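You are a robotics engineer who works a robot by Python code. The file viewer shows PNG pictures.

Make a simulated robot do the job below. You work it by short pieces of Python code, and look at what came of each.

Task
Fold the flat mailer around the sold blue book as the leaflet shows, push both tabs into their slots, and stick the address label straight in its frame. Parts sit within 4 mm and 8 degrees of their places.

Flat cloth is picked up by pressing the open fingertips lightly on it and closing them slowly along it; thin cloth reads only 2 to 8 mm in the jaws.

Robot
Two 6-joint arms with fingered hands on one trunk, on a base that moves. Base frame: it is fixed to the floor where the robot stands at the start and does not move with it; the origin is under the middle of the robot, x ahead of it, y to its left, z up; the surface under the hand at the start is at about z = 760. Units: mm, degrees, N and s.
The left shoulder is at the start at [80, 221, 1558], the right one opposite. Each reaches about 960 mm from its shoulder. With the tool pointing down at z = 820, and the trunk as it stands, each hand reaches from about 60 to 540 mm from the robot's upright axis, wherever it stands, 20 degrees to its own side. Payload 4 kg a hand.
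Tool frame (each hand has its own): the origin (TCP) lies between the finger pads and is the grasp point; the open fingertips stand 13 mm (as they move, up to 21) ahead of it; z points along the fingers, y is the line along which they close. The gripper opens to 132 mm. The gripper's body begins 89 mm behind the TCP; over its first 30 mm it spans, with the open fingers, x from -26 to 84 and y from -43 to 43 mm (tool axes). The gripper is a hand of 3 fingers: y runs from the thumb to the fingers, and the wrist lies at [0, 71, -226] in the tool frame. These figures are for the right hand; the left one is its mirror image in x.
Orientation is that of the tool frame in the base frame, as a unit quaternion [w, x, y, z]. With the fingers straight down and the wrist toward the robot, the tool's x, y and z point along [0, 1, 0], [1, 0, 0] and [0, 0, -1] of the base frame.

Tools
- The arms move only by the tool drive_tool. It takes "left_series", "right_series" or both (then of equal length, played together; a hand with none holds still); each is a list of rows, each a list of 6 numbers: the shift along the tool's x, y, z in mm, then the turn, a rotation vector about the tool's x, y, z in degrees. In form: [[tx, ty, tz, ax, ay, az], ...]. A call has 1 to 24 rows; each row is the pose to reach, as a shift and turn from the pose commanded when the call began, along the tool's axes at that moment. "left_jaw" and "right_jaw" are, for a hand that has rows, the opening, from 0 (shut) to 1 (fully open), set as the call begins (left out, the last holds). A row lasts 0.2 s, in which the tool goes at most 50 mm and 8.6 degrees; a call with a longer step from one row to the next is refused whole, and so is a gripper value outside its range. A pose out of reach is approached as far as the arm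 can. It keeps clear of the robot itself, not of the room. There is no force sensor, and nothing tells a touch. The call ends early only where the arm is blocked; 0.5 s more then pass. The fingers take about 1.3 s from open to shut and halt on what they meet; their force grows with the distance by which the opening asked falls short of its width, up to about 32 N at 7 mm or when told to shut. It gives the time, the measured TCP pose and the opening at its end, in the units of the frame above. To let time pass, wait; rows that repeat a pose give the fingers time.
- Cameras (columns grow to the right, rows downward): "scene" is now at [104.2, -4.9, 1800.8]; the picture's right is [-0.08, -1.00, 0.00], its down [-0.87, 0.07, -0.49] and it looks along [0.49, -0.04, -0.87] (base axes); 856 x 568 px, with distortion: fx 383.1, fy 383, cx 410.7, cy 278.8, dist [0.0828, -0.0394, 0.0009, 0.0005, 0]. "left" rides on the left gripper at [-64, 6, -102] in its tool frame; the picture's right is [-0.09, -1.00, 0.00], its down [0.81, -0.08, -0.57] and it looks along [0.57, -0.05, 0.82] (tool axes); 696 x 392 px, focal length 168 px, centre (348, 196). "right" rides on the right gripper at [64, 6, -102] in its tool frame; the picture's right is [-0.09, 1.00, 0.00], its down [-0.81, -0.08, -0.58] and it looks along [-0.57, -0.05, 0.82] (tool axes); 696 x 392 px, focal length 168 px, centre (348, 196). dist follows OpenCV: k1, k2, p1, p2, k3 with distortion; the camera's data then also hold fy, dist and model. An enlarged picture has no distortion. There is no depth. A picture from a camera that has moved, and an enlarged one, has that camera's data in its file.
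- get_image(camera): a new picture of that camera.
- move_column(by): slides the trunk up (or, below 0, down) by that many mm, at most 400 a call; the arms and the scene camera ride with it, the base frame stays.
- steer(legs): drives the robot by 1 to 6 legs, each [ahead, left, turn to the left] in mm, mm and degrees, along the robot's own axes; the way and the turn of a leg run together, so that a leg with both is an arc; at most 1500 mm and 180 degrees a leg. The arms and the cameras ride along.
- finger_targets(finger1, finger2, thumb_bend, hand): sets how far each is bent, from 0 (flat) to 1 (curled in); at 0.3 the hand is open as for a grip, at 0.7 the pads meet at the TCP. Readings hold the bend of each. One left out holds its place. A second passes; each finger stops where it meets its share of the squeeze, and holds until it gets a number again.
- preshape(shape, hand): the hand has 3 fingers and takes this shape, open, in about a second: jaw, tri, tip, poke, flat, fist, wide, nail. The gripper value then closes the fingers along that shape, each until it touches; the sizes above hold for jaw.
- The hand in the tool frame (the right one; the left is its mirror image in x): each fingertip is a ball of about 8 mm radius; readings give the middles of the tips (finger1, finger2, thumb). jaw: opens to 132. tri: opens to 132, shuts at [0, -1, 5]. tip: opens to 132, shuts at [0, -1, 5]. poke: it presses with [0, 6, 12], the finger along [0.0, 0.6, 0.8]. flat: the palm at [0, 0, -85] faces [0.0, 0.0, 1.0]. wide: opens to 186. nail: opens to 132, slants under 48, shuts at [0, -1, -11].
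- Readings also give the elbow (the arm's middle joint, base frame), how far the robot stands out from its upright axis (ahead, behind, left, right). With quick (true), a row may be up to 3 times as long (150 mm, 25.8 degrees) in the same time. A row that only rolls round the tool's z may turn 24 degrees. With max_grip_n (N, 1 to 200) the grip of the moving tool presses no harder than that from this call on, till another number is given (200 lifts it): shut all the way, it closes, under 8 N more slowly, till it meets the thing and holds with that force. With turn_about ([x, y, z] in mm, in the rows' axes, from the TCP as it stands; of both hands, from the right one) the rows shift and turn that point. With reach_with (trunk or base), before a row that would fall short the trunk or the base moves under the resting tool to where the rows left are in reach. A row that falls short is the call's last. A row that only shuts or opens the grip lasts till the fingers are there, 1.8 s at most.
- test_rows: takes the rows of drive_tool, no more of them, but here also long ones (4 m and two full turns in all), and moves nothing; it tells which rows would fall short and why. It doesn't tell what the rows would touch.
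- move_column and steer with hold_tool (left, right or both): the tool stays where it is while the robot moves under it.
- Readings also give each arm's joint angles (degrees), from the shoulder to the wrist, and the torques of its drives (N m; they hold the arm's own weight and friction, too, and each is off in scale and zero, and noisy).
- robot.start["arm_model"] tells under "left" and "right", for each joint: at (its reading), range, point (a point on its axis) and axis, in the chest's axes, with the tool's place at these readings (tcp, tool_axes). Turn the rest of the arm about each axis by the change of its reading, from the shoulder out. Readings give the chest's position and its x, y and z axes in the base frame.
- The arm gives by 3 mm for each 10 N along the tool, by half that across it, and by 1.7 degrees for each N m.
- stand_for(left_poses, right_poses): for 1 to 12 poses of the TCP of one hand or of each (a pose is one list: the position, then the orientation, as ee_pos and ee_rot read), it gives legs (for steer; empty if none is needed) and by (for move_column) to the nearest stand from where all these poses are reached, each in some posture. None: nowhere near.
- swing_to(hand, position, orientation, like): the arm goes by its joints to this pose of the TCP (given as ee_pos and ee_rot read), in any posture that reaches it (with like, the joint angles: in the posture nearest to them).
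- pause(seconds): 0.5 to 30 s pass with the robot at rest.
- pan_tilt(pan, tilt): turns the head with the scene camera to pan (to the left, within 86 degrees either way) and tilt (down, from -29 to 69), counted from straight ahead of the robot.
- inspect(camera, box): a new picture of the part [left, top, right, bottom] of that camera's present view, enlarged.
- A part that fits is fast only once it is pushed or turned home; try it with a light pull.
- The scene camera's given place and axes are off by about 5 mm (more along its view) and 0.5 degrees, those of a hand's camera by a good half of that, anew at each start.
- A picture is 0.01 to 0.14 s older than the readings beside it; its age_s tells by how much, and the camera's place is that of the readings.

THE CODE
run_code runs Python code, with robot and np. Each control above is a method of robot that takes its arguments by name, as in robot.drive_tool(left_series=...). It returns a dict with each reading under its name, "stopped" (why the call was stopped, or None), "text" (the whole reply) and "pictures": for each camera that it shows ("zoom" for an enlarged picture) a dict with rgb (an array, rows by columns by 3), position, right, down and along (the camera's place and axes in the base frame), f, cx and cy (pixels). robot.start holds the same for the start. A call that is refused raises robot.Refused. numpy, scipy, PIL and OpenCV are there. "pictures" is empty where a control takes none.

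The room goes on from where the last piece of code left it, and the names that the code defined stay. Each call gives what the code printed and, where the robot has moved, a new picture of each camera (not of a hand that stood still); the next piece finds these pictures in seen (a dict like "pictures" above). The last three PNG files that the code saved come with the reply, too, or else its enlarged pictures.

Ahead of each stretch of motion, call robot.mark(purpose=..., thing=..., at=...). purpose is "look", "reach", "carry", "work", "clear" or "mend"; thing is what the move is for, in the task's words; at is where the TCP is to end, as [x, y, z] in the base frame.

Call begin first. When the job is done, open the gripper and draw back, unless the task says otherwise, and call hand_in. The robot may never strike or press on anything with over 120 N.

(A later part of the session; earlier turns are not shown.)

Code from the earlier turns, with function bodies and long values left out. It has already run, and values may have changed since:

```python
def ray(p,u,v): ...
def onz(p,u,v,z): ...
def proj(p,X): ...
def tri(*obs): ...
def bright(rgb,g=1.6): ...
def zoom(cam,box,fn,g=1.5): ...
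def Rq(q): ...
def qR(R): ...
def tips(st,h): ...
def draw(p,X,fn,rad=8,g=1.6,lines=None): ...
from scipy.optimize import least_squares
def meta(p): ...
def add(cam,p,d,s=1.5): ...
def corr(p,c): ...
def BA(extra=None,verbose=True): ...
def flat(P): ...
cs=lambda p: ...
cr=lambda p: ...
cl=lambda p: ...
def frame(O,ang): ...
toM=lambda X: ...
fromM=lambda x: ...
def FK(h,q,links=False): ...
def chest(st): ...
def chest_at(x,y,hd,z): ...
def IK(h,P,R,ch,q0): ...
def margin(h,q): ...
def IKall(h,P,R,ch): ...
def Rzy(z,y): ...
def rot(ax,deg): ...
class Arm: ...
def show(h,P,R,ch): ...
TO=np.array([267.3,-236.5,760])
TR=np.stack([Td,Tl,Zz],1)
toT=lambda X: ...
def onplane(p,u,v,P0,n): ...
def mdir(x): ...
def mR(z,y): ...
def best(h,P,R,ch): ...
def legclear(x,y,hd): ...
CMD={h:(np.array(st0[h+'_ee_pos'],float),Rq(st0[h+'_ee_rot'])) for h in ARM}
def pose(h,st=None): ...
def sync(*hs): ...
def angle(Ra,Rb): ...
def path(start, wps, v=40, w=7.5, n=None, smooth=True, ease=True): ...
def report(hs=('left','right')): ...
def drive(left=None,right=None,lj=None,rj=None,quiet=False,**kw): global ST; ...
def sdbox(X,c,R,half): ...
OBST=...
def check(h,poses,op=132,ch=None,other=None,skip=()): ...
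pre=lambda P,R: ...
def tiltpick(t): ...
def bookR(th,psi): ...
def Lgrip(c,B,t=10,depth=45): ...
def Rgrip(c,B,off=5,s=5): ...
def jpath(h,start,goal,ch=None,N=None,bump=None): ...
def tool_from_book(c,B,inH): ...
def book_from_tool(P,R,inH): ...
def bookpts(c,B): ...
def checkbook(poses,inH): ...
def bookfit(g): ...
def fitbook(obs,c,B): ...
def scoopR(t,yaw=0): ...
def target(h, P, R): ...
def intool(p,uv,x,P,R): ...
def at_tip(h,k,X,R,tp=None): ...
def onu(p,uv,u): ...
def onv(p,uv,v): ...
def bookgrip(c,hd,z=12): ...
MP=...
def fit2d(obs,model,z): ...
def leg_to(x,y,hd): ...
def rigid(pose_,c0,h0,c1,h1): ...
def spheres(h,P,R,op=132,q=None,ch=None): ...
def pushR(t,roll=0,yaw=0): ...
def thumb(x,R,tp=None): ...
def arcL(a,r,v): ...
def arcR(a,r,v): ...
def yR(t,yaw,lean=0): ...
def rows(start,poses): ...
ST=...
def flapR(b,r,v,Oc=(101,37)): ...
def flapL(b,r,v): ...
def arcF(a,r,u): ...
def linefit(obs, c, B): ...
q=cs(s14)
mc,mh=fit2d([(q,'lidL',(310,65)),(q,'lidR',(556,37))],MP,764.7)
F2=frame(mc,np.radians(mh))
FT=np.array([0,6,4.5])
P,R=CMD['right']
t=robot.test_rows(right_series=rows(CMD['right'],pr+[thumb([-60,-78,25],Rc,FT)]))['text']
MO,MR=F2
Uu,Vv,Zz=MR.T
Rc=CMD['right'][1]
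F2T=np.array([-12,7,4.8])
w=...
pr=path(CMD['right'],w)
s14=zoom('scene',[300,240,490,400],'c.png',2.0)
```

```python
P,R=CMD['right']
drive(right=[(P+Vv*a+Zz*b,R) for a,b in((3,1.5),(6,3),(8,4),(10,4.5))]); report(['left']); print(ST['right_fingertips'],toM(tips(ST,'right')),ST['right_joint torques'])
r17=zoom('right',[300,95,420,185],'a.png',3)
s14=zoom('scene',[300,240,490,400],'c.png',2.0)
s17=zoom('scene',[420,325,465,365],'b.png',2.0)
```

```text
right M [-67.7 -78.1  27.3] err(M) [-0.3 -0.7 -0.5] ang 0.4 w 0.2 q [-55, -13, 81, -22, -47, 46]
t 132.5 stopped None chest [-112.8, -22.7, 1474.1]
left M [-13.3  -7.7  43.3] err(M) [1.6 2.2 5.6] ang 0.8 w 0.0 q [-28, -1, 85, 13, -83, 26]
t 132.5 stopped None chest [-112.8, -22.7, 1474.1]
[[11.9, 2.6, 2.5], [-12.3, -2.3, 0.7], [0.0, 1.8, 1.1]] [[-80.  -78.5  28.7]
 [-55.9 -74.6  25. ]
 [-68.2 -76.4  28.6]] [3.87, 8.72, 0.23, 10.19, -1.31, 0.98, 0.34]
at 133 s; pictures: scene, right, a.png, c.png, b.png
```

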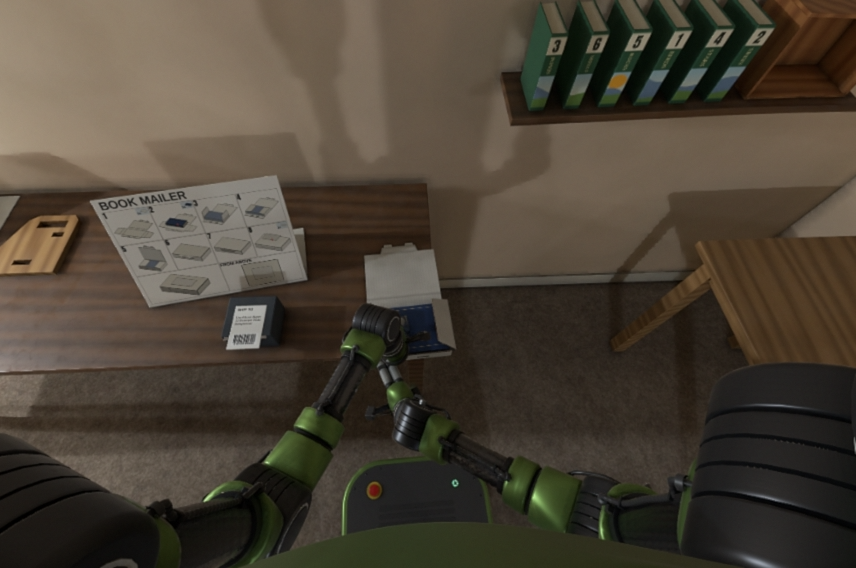

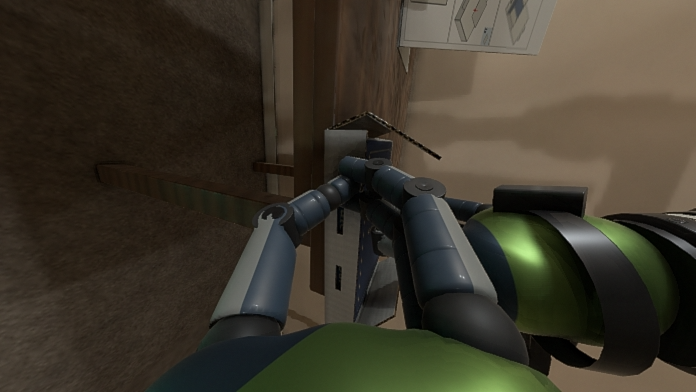

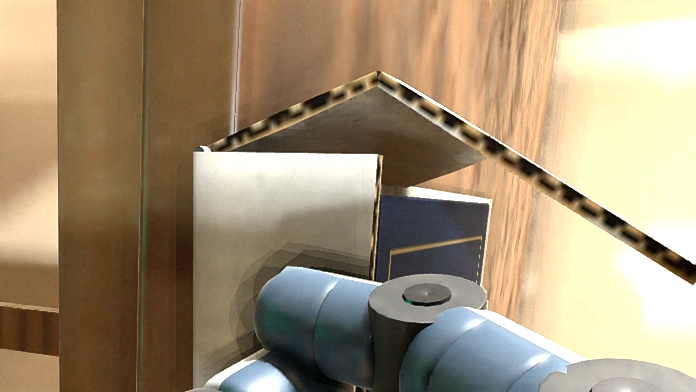

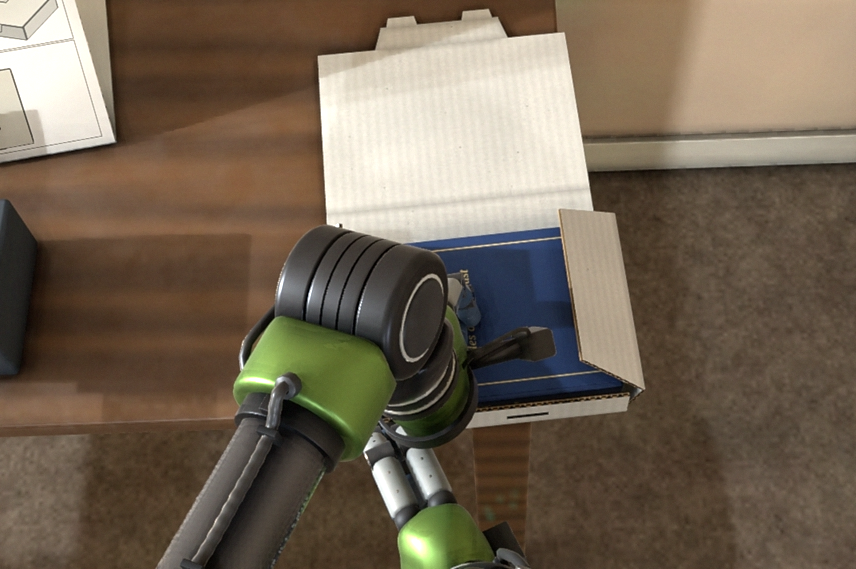

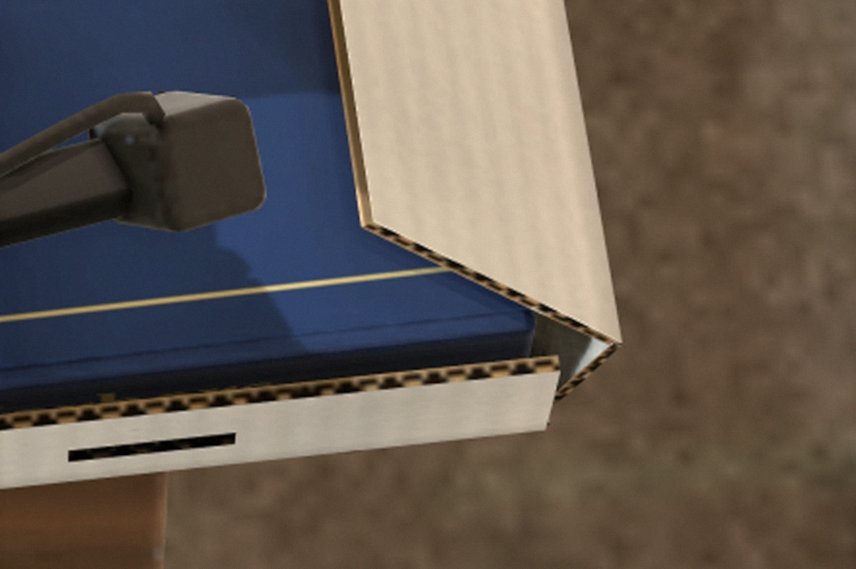

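```python
q=cs(s14)
mc,mh=fit2d([(q,'lidL',(318,56)),(q,'lidR',(565,33))],MP,764.7); print(toM(mc),mh,toT(mc))
MO,MR=frame(mc,np.radians(mh)); Uu,Vv,Zz=MR.T
q2=cs(s17); print('top outer',toM(onz(q2,558,372,760+37.5)),'top inner',toM(onz(q2,557,355,760+37.5)),'bottom',toM(onz(q2,546,430,763)),'gold',toM(onz(q2,440,270,793.5)),toM(onz(q2,0,318,793.5)),'book corner',toM(onz(q2,533,315,793.5)))
print('back gold',[toM(onz(q,*uv,793.5)) for uv in[(440,247),(558,237)]])
qr=cr(r17); print(onu(qr,(194,153),-103.7),onu(qr,(377,154),-103.7),onu(qr,(382,155),-103.7),toM(onz(qr,391,251,793.5)),toM(onz(qr,481,237,793.5)))
print('table right edge',[toM(TO+TR@[d,2,0]) for d in(100,150,200,250,300)],'front',[toM(TO+TR@[-5,l,0]) for l in(0,80,180)])
```

```text
res [-0.2  0.   0.2  0. ]
[0.9 5.7 0. ] -16.28312794463622 [55.4 78.1  0. ]
top outer [103.5 -74.2  37.5] top inner [103.8 -71.1  37.5] bottom [104.3 -73.    3. ] gold [ 86.2 -51.9  33.5] [  7.6 -52.4  33.5] book corner [101.3 -62.   33.5]
back gold [array([-18. ,  57.3,  33.5]), array([70.6, 55.9, 33.5])]
[-103.7  -68.3   -0.3] [-103.7  -74.9   36.7] [-103.7  -72.9   36.9] [-87.8 -50.5  33.5] [-88.3  56.6  33.5]
table right edge [array([79.2, 38.6,  0. ]), array([83.1, 88.5,  0. ]), array([ 86.9, 138.4,   0. ]), array([ 90.7, 188.2,   0. ]), array([ 94.5, 238.1,   0. ])] front [array([ 73.2, -66.2,   0. ]), array([ -6.6, -60.1,   0. ]), array([-106.3,  -52.4,    0. ])]
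at 133 s; pictures: none, as the robot has not moved
```

```python
def fitflap(obs,sg):
    def pts(x):
        a,b=np.radians(x); root=np.array([104.5+33*np.cos(a),3+33*np.sin(a)]); tip=root+59.5*np.array([np.cos(b),np.sin(b)])
        na=1.7*np.array([np.sin(a),-np.cos(a)]); nb=1.7*np.array([np.sin(b),-np.cos(b)])
        root=root+(na+nb)*.6; tip=tip+nb
        return {'rf':[sg*root[0],-70.3,root[1]],'rb':[sg*root[0],70.3,root[1]],'tf':[sg*tip[0],-58,tip[1]],'tb':[sg*tip[0],58,tip[1]]}
    f=lambda x:np.concatenate([(proj(p,fromM(pts(x)[n]))[0]-uv)*np.linalg.norm(MO-p['position'])/p['f'] for p,n,uv in obs])
    s=least_squares(f,[65,130]); return s.x,s.fun
print(fitflap([(q2,'rf',(621,343)),(q2,'tf',(372,221)),(q,'tb',(561,208)),(q,'rb',(615,213))],1))
r18=zoom('right',[315,100,455,180],'a.png',3)
print(onv(cr(r17),(379,71),-70.3),onv(cr(r17),(212,146),-70.3))
l18=zoom('left',[200,0,560,120],'b.png',3)
```

```text
(array([ 73.7, 137. ]), array([-0. ,  1. ,  0.4,  0.4, -0.2,  0.1, -0.3,  0. ]))
[-116.3  -70.3   34.6] [-104.8  -70.3    4.6]
at 133 s; pictures: a.png, b.png
```

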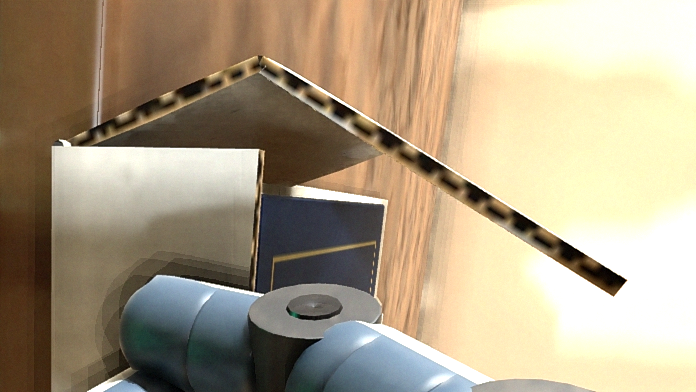

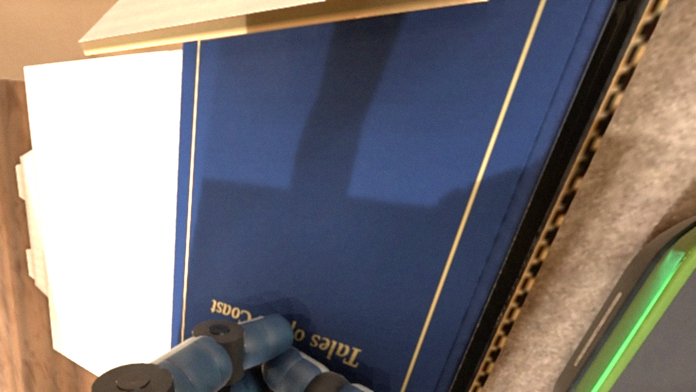

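```python
P,R=CMD['right']; Pl,Rl=CMD['left']
drive([(Pl-[0,0,z],Rl) for z in(2,4,4,4,4,4)],[(P+Vv*a+Zz*b,R) for a,b in((0,0),(0,.5),(2.5,1.5),(5,2),(7,2.5),(9,2.5))]); print(ST['right_fingertips'],toM(tips(ST,'right')),ST['right_joint torques'])
s14=zoom('scene',[300,240,490,400],'c.png',2.0)
s17=zoom('scene',[420,325,465,365],'b.png',2.0)
r18=zoom('right',[315,100,455,180],'a.png',3)
```

```text
left M [-13.5 -11.7  42.4] err(M) [1.9 4.2 8.7] ang 1.1 w 0.0 q [-28, -1, 85, 13, -83, 26]
right M [-65.3 -78.7  30.3] err(M) [ 1. -3. -0.] ang 0.2 w 0.2 q [-54, -13, 82, -20, -47, 44]
t 134.4 stopped None chest [-114.2, -22.7, 1473.1]
[[11.3, 1.3, 3.5], [-11.5, -4.2, 0.0], [-0.2, 3.0, -0.4]] [[-77.2 -78.8  30.2]
 [-53.9 -76.4  26.4]
 [-65.3 -77.9  33.2]] [3.96, 10.13, -0.33, 9.87, -1.47, 0.93, 0.41]
at 134 s; pictures: scene, right, c.png, b.png, a.png
```

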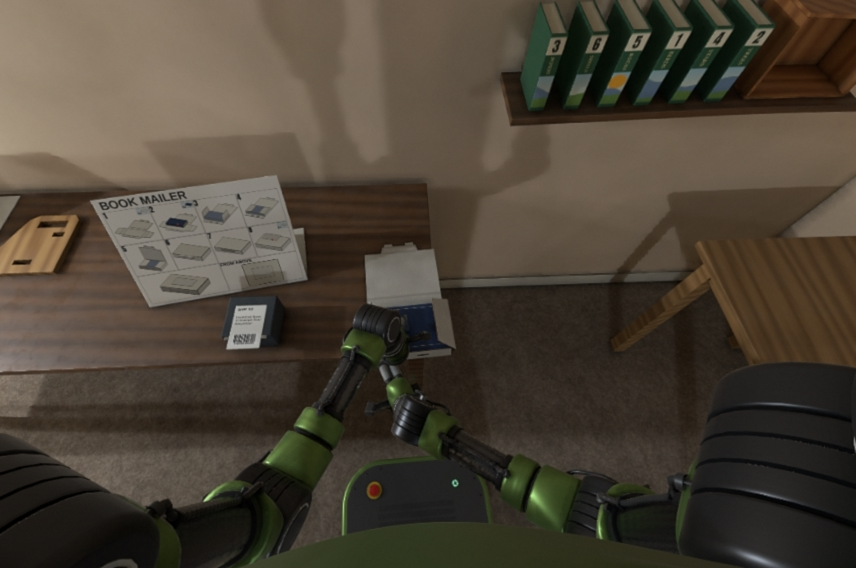

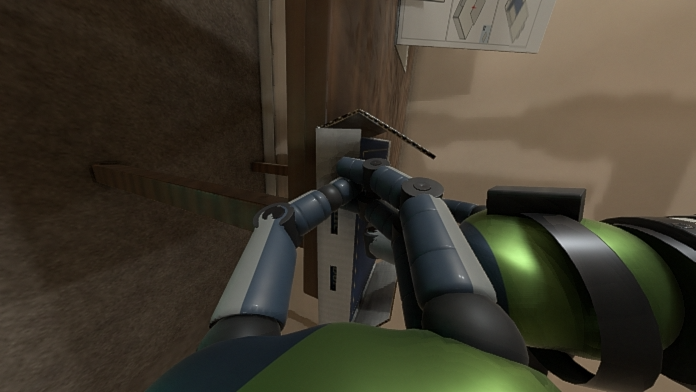

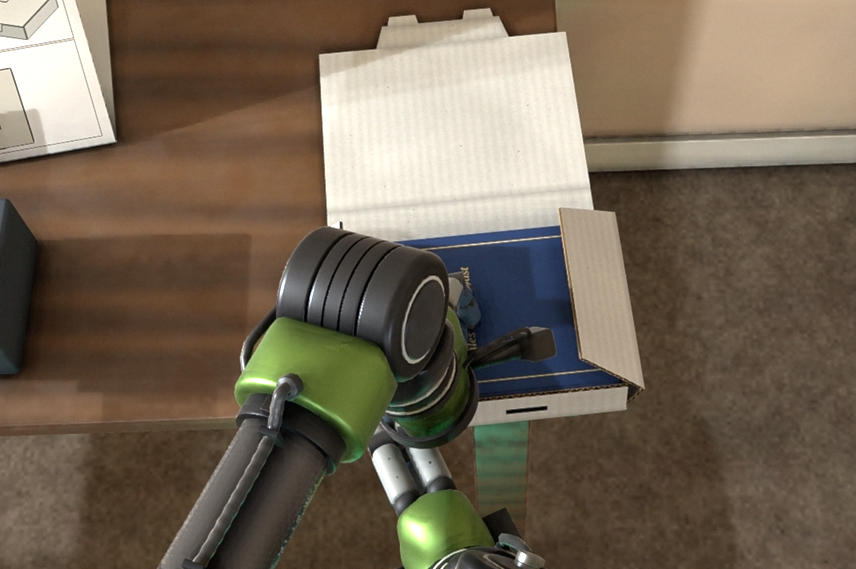

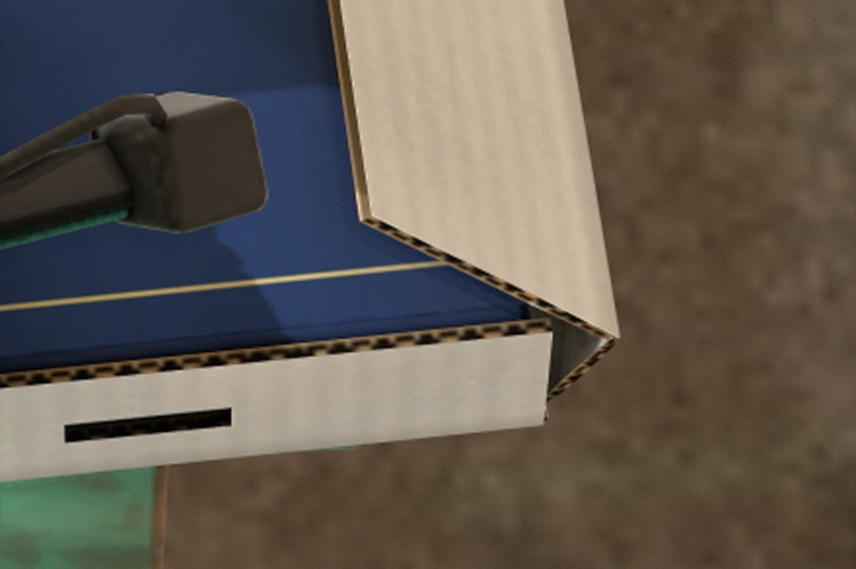

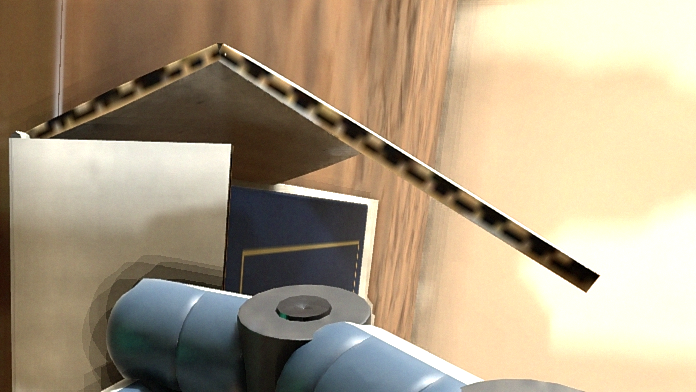

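```python
P,R=CMD['right']
drive(right=[(P+Vv*1.5,R),(P+Vv*2.5,R)]); print(ST['right_fingertips'],ST['right_joint torques'])
for k in range(2):
    ST=robot.pause(seconds=7); print(ST['time_s'],ST['right_fingertips'],ST['right_joint torques'],toM(tips(ST,'right'))[1])
s17=zoom('scene',[420,325,465,365],'b.png',2.0)
s14=zoom('scene',[300,240,490,400],'c.png',2.0)
```

```text
right M [-65.8 -78.2  31.3] err(M) [ 0.4 -5.1  1. ] ang 0.2 w 0.2 q [-53, -12, 82, -20, -47, 44]
t 135.2 stopped None chest [-114.4, -22.6, 1473.1]
[[12.5, 0.3, 2.1], [-12.4, -5.1, 1.2], [-0.3, 3.6, -0.5]] [3.98, 10.1, 0.09, 9.46, -1.44, 0.66, 0.51]
142.2 [[11.8, 0.0, 1.5], [-12.4, -5.1, 1.2], [-0.3, 3.6, -0.5]] [4.09, 8.93, 0.06, 9.83, -1.51, 0.72, 0.45] [-53.9 -74.8  26.2]
149.2 [[11.8, 0.0, 1.5], [-12.4, -5.1, 1.2], [-0.3, 3.6, -0.5]] [4.0, 9.49, 0.49, 9.47, -1.47, 0.75, 0.57] [-53.8 -74.6  26.2]
at 149 s; pictures: scene, b.png, c.png
```

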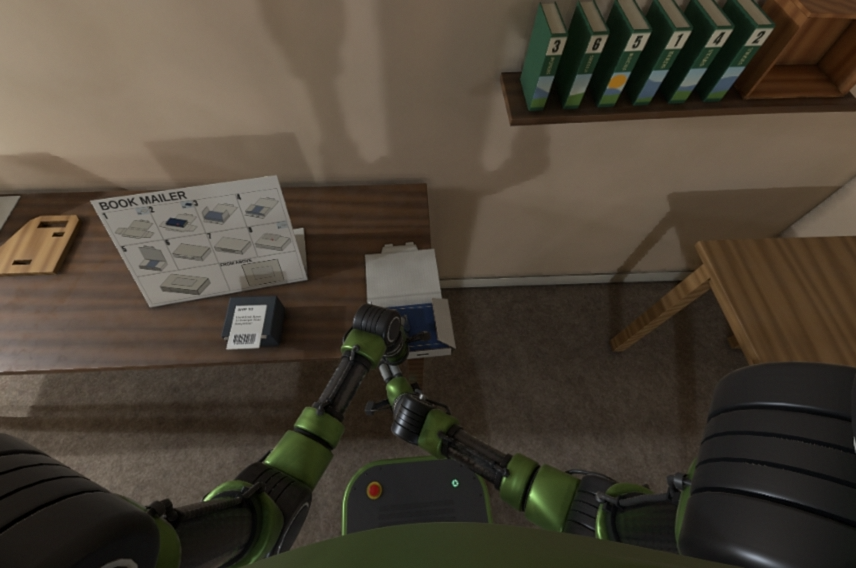

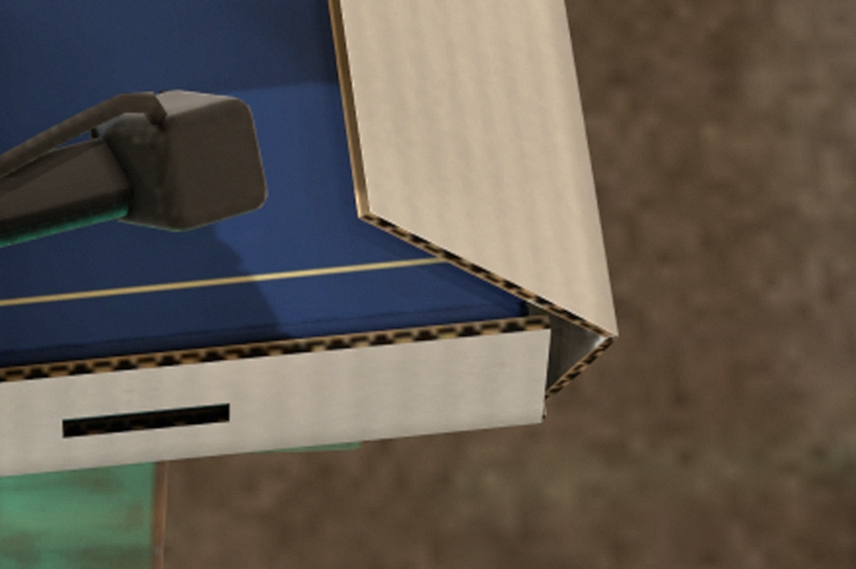

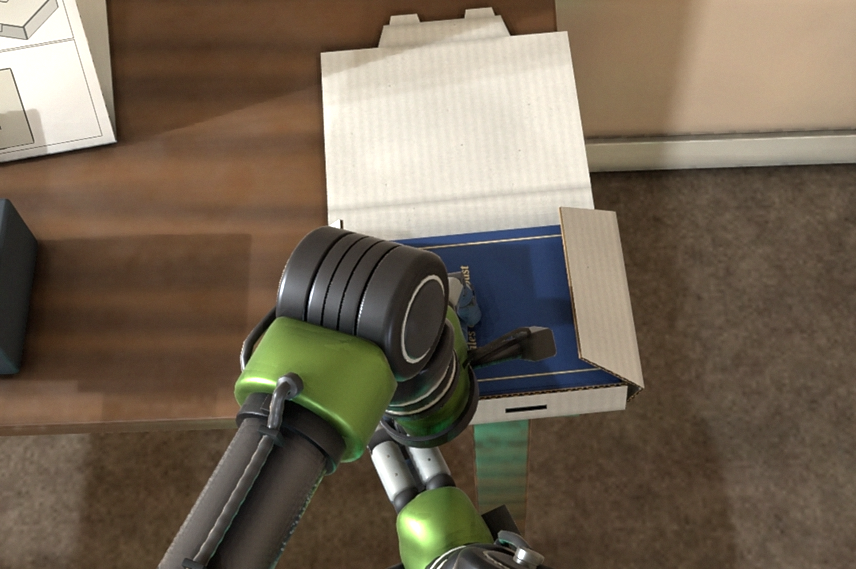

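```python
q=cs(s14)
mc,mh=fit2d([(q,'lidL',(321,53)),(q,'lidR',(567,31))],MP,764.7); print(toM(mc),mh,toT(mc))
MO,MR=frame(mc,np.radians(mh)); Uu,Vv,Zz=MR.T
OBST['book']=(fromM([0,0,19]),MR,np.array([100,64,14.5]))
OBST['rflap']=(fromM([93,0,54]),MR@rot([0,1,0],43),np.array([30,62,2])); OBST['lflap']=(fromM([-102,0,59]),MR@rot([0,1,0],-58),np.array([30,64,2]))
print('table right edge',[toM(TO+TR@[d,2,0]) for d in(150,200,250,300)])
def arcB(a,r,u):
    a=np.radians(a); return [u,71.3+r*np.cos(a)+11.5*np.sin(a),3+r*np.sin(a)-11.5*np.cos(a)]
def lidB(b,r,u,C=(67,40)):
    b=np.radians(b); return [u,C[0]+r*np.cos(b)+11.5*np.sin(b),C[1]+r*np.sin(b)-11.5*np.cos(b)]
THO=np.array([0,-75,4.])
x,y,hd=ST['robot x, y, heading']
for t,yaw in((85,80),(85,65),(75,75)):
  Rl=yR(t,yaw)
  P_=[thumb(X,Rl,THO) for X in [[130,150,-14],arcB(0,80,97),arcB(30,100,88),arcB(60,120,85),arcB(95,127,85),lidB(130,92,85),lidB(180,100,80)]]
  for zc in(1400,1330,1280):
    print(t,yaw,zc,end=' '); check('right',P_,132,chest_at(x,y,hd,zc),skip=('rflap','book','table'))
check('left',[pose('left')],0,chest_at(x,y,hd,1330))
```

```text
res [ 0.1  0.  -0.1  0. ]
[1.2 2.1 0. ] -16.532183067972227 [57.6 77.   0. ]
table right edge [array([81.5, 86.8,  0. ]), array([ 85.1, 136.6,   0. ]), array([ 88.7, 186.5,   0. ]), array([ 92.3, 236.4,   0. ])]
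85 80 1400 right row 0 unreachable
right row 1 unreachable
right 7 rows; margin (16, 5, [13, 4, 95, 46, -99, -87]) jump 25 end [14, -3, 92, 45, -93, -95] {}
85 80 1330 right 7 rows; margin (8, 5, [13, 5, 105, 47, -107, -78]) jump 19 end [14, -4, 104, 46, -101, -86] {}
85 80 1280 right 7 rows; margin (3, 5, [13, 8, 111, 50, -112, -72]) jump 18 end [14, -3, 111, 47, -107, -80] {}
85 65 1400 right 7 rows; margin (26, 5, [12, -5, 104, 44, -89, -75]) jump 19 end [13, -12, 100, 45, -81, -84] {}
85 65 1330 right 7 rows; margin (18, 5, [12, -3, 114, 44, -97, -67]) jump 17 end [13, -12, 112, 44, -90, -76] {}
85 65 1280 right 7 rows; margin (12, 5, [12, -1, 120, 45, -103, -61]) jump 16 end [13, -11, 119, 44, -96, -70] {}
75 75 1400 right 7 rows; margin (16, 5, [8, 2, 103, 35, -99, -77]) jump 20 end [8, -7, 101, 35, -91, -83] {}
75 75 1330 right 7 rows; margin (7, 5, [8, 4, 112, 37, -108, -70]) jump 18 end [8, -6, 112, 35, -100, -77] {}
75 75 1280 right 7 rows; margin (0, 5, [8, 7, 117, 39, -115, -64]) jump 17 end [8, -4, 118, 37, -107, -71] {}
left 1 rows; margin (9, 0, [-28, -2, 109, 14, -106, 31]) jump 0 end [-28, -2, 109, 14, -106, 31] {'table': (25, 0, 10), 'book': (-9, 0, 10), 'rflap': (57, 0, 19), 'lflap': (26, 0, 28)}
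at 149 s; pictures: none, as the robot has not moved
```

```python
P,R=CMD['right']; Pl,Rl_=CMD['left']
Rl=yR(85,70)
p1=path(CMD['right'],[(P+mdir([0,-18,-4]),R,7),(P+mdir([10,-60,0]),R,18)],ease=False)
p2=path(p1[-1],[(fromM([70,-150,85]),yR(75,25)),(fromM([190,-40,135]),yR(82,50)),thumb([165,125,71],Rl,THO)],v=42)
check('right',p1+p2,132,other=([pose('left')],0))
t=robot.test_rows(right_series=rows(CMD['right'],p1+p2))['text']; print(len(p1+p2),t[:100])
if t.startswith('every'):
    robot.mark(purpose='reach',thing='lid of the mailer',at=[float(a) for a in thumb(arcB(0,75,97),Rl,THO)[0]])
    drive([(Pl+[0,0,min(3,i+1)],Rl_) for i in range(len(p1))],p1)
    drive(right=p2,rj=132/186)
    Pb=pose('left')
    ST=robot.move_column(by=-85,hold_tool='left'); sync('right'); report(); print((pose('left')[0]-Pb[0])@MR,ST['left_joint torques'],ST['right_fingertips'],toM(tips(ST,'right')))
    s14=zoom('scene',[300,225,500,390],'c.png',2.0)
```

```text
right 19 rows; margin (29, 9, [-26, -37, 102, 1, -30, -1]) jump 57 end [18, 25, 45, 47, -76, -104] {'table': (34, 0, 10), 'book': (50, 0, 10), 'lflap': (-1, 2, 0), 'hand': (-22, 0, (7, 15)), 'rflap': (53, 11, 10)}
19 right hand would fall short: row 12, 13, 14, 15, 16, 17, 18, 19 (row 12: the arm would meet the robo
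at 149 s; pictures: scene
```

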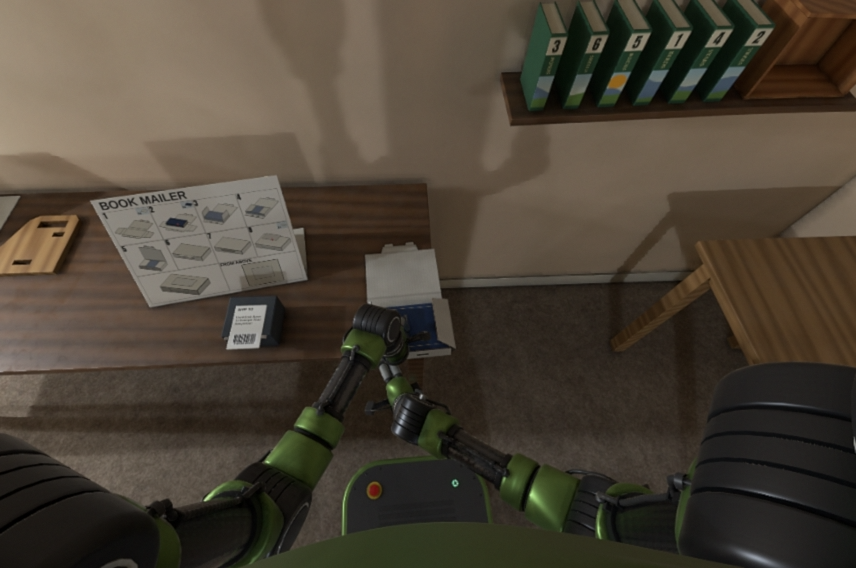

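```python
p2=path(p1[-1],[(fromM([60,-125,80]),yR(55,20)),(fromM([165,-45,135]),yR(58,38)),thumb([165,125,71],Rl,THO)],v=40)
check('right',p2[:2],30,other=([pose('left')],0)); check('right',p2[2:],132,other=([pose('left')],0))
t=robot.test_rows(right_series=rows(CMD['right'],p1+p2))['text']; print(len(p1+p2),t[:200])
if t.startswith('every'):
    robot.mark(purpose='reach',thing='lid of the mailer',at=[float(a) for a in thumb(arcB(0,75,97),Rl,THO)[0]])
    drive([(Pl+[0,0,min(3,i+1)],Rl_) for i in range(len(p1)+2)],p1+p2[:2])
    drive(right=p2[2:],rj=132/186)
    Pb=pose('left')
    ST=robot.move_column(by=-85,hold_tool='left'); sync('right'); report(); print((pose('left')[0]-Pb[0])@MR,ST['left_joint torques'],ST['right_fingertips'],toM(tips(ST,'right')))
    s14=zoom('scene',[300,225,500,390],'c.png',2.0)
```

```text
right 2 rows; margin (41, 1, [-50, -25, 98, -13, -54, 35]) jump 13 end [-50, -25, 98, -13, -54, 35] {'table': (73, 0, 5), 'book': (52, 0, 5), 'lflap': (67, 0, 0), 'hand': (18, 0, (5, 13)), 'rflap': (77, 1, 5)}
right 12 rows; margin (33, 7, [20, -5, 93, 28, -82, -75]) jump 22 end [18, 25, 45, 47, -76, -104] {'rflap': (56, 3, 10), 'hand': (-12, 1, (0, 19)), 'book': (65, 3, 10)}
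20 every row is in reach
right fingertips at the last pose, as now bent (base frame): [[416.0, -367.0, 907.0], [434.0, -383.0, 903.0], [424.0, -376.0, 912.0]]
left M [-14.5 -13.7  42.4] err(M) [2.1 4.4 5.7] ang 0.7 w 0.0 q [-28, -1, 85, 13, -83, 26]
right M [  -1.8 -138.    53.2] err(M) [-1.1 -1.  -0. ] ang 0.4 w 0.2 q [-52, -26, 98, -14, -54, 38]
t 151.6 stopped None chest [-112.4, -24.7, 1473.8]
right M [160.7 125.6 148.6] err(M) [-1.9 -0.3  2.5] ang 0.3 w 131.0 q [18, 23, 49, 47, -77, -103]
t 154.6 stopped None chest [-110.9, -23.9, 1472.8]
left M [-14.5 -14.   42.6] err(M) [2.  4.2 5.9] ang 0.9 w 0.0 q [-28, -3, 101, 13, -97, 29]
right M [160.  126.7  62.9] err(M) [0. 0. 0.] ang 0.0 w 131.0 q [18, 23, 48, 47, -77, -103]
t 156.5 stopped None chest [-111.7, -25.1, 1389.5]
[-0.1 -0.3  0.1] [-0.19, 1.01, 0.67, 0.21, 0.29, -1.54, 0.16] [[11.6, 74.0, 5.0], [-12.7, 73.5, 5.5], [0.4, -75.1, 3.6]] [[145.4 119.7 136.2]
 [153.2 142.7 135.7]
 [162.6 125.4 -12.2]]
at 157 s; pictures: scene, right, c.png
```

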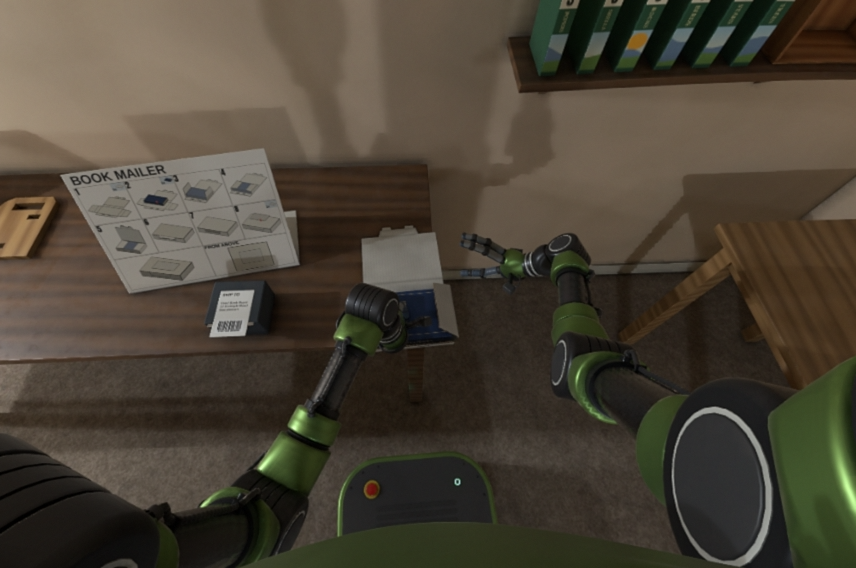

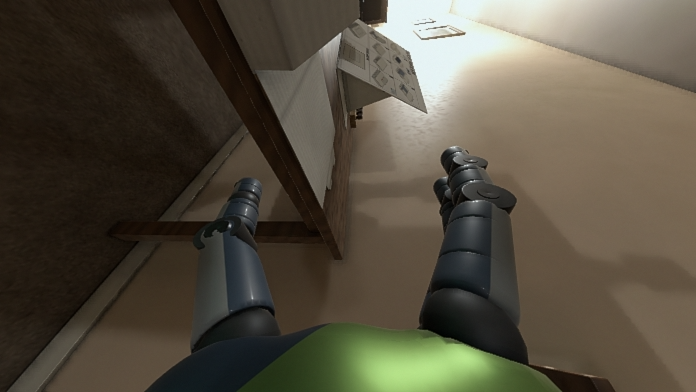

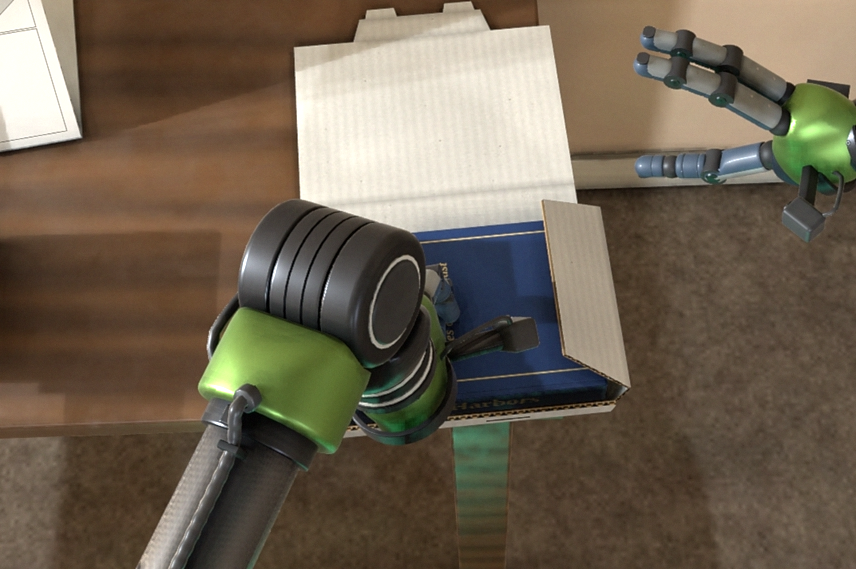

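```python
r18=zoom('right',[220,40,380,270],'a.png',3)
s17=zoom('scene',[420,310,470,355],'b.png',2.0)
q=cs(s14); print([toM(onz(q,*uv,764.7)) for uv in[(295,47),(549,26),(575,190)]],toM(onz(q,538,10,760)))
```

```text
[array([-103.6,  257.9,    4.7]), array([103.2, 256.5,   4.7]), array([102.7, 101.9,   4.7])] [ 97.  277.2  -0. ]
at 157 s; pictures: a.png, b.png
```

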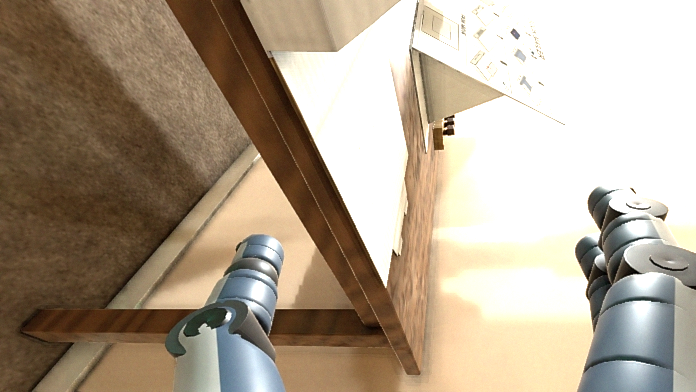

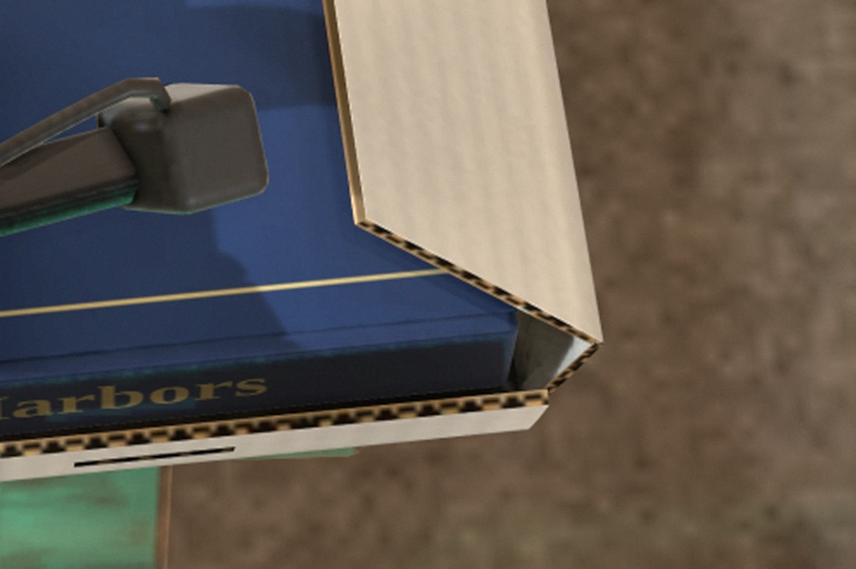

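```python
q2=cs(s17); print('front wall top',toM(onz(q2,549,404,760+36.3)),toM(onz(q2,529,429,761.5)))
p=path(CMD['right'],[thumb([125,135,-15],Rl,THO)+(18,),thumb([99.5,139,-15],Rl,THO)+(9,)])
drive(right=p); print(toM(tips(ST,'right'))[2],ST['right_joint torques'])
r18=zoom('right',[200,100,360,260],'a.png',3)
```

```text
front wall top [102.5 -81.7  36.3] [102.9 -73.6   1.5]
right M [ 97.2 138.9  59.3] err(M) [ 0.1 -1.  -0.8] ang 0.1 w 131.0 q [11, 22, 49, 48, -71, -98]
t 158.3 stopped None chest [-111.6, -24.9, 1389.5]
[ 99.8 137.5 -15.8] [0.12, 16.3, 0.15, 7.62, 0.76, -0.02, -0.06]
at 158 s; pictures: scene, right, a.png
```

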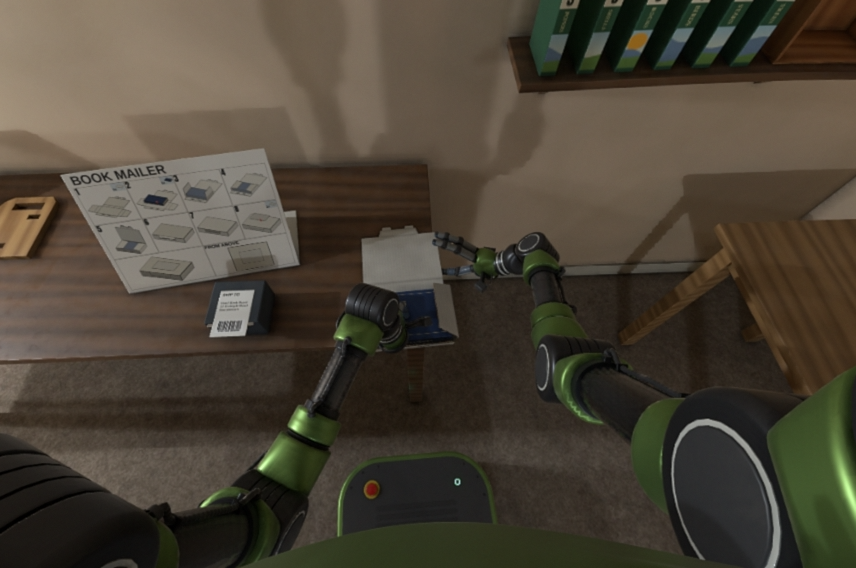

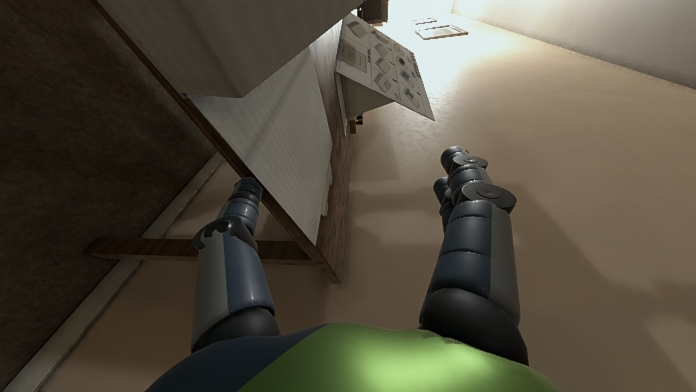

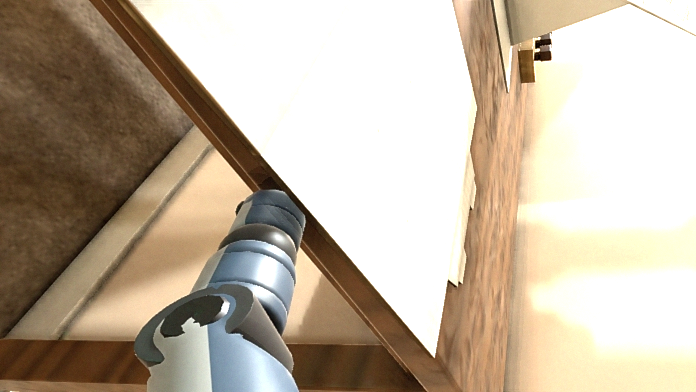

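```python
w=[thumb([98.5,139,-6],Rl,THO)+(5,),thumb([98,140,12],Rl,THO)+(6,),thumb([88,146,22],Rl,THO)+(7,),thumb(arcB(30,90,82),Rl,THO)+(8,)]
robot.mark(purpose='work',thing='back wall and lid of the mailer',at=[float(a) for a in thumb(arcB(100,125,82),Rl,THO)[0]])
drive(right=path(CMD['right'],w)); report(['left']); print(toM(tips(ST,'right'))[2],ST['right_fingertips'],ST['right_joint torques'])
s14=zoom('scene',[300,215,500,380],'c.png',2.0)
```

```text
right M [ 83.7 154.3 110.5] err(M) [ 4.1 -1.5 -2.6] ang 0.4 w 131.7 q [9, 21, 61, 45, -77, -89]
t 161.1 stopped None chest [-110.6, -25.4, 1389.7]
left M [-15.9 -14.3  43. ] err(M) [0.7 3.9 6.3] ang 0.8 w 0.0 q [-28, -3, 101, 13, -97, 29]
t 161.1 stopped None chest [-110.6, -25.4, 1389.7]
[ 85.4 154.5  37.1] [[11.6, 74.0, 5.0], [-12.7, 73.5, 5.5], [-0.5, -73.2, 5.4]] [-2.21, 18.63, -0.06, 9.27, 1.85, -0.41, -0.04]
at 161 s; pictures: scene, right, c.png
```

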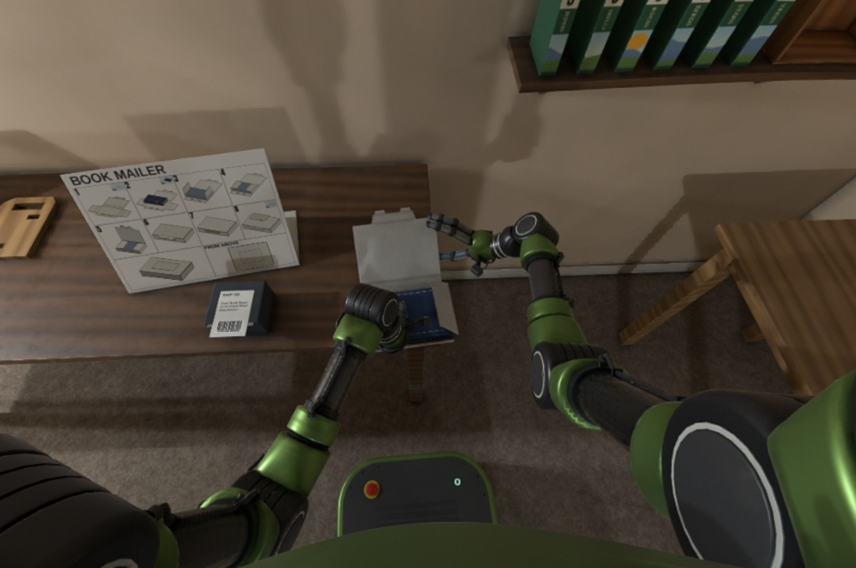

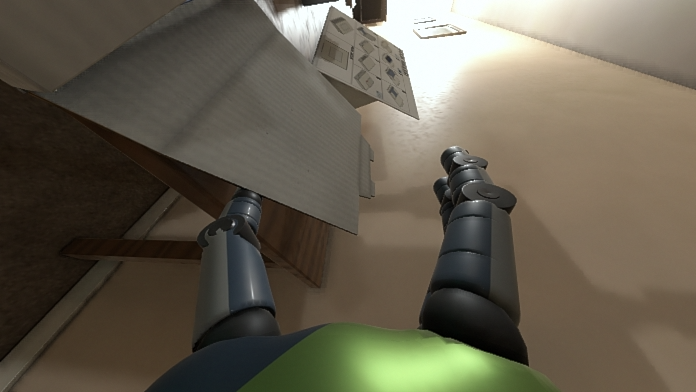

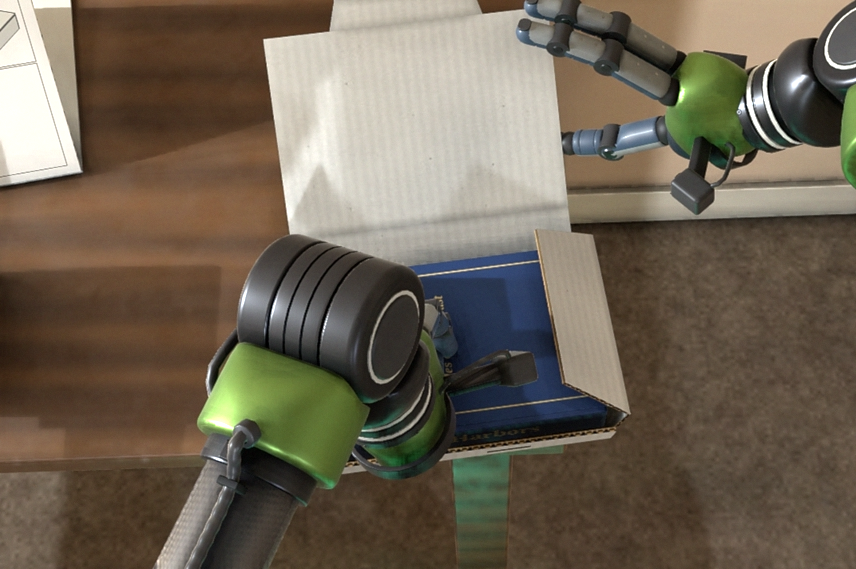

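```python
w=[thumb(arcB(a,r,u),Rl,THO) for a,r,u in((45,100,79),(60,108,78),(75,114,78),(90,118,78),(101,120,78))]
p=path(CMD['right'],w,v=14)
check('right',p,132,other=([pose('left')],0))
drive(right=p); report(['left']); print(toM(tips(ST,'right'))[2],ST['right_fingertips'],ST['right_joint torques'])
s14=zoom('scene',[300,215,500,380],'c.png',2.0)
r18=zoom('right',[60,0,460,280],'a.png',2.5)
l18=zoom('left',[100,0,620,330],'b.png',2.5)
```

```text
right 12 rows; margin (23, 10, [10, 5, 96, 44, -92, -76]) jump 4 end [10, 4, 97, 44, -92, -76] {'table': (37, 0, 10), 'book': (70, 0, 12), 'rflap': (39, 10, 10), 'hand': (94, 11, (10, 7))}
right M [ 78.5  60.5 198. ] err(M) [ 2.9 -0.1 -0.1] ang 0.8 w 132.4 q [10, 4, 98, 44, -92, -77]
t 164.2 stopped None chest [-111.1, -25.6, 1390.6]
left M [-13.9 -15.6  43.6] err(M) [2.6 2.6 6.9] ang 0.6 w 0.0 q [-28, -3, 101, 13, -97, 29]
t 164.2 stopped None chest [-111.1, -25.6, 1390.6]
[ 81.8  60.6 121.8] [[11.6, 74.0, 5.0], [-12.7, 73.5, 5.5], [-0.2, -76.2, 3.8]] [-3.22, 7.73, -0.19, 7.62, 1.17, -1.48, -0.1]
at 164 s; pictures: scene, right, c.png, a.png, b.png
```

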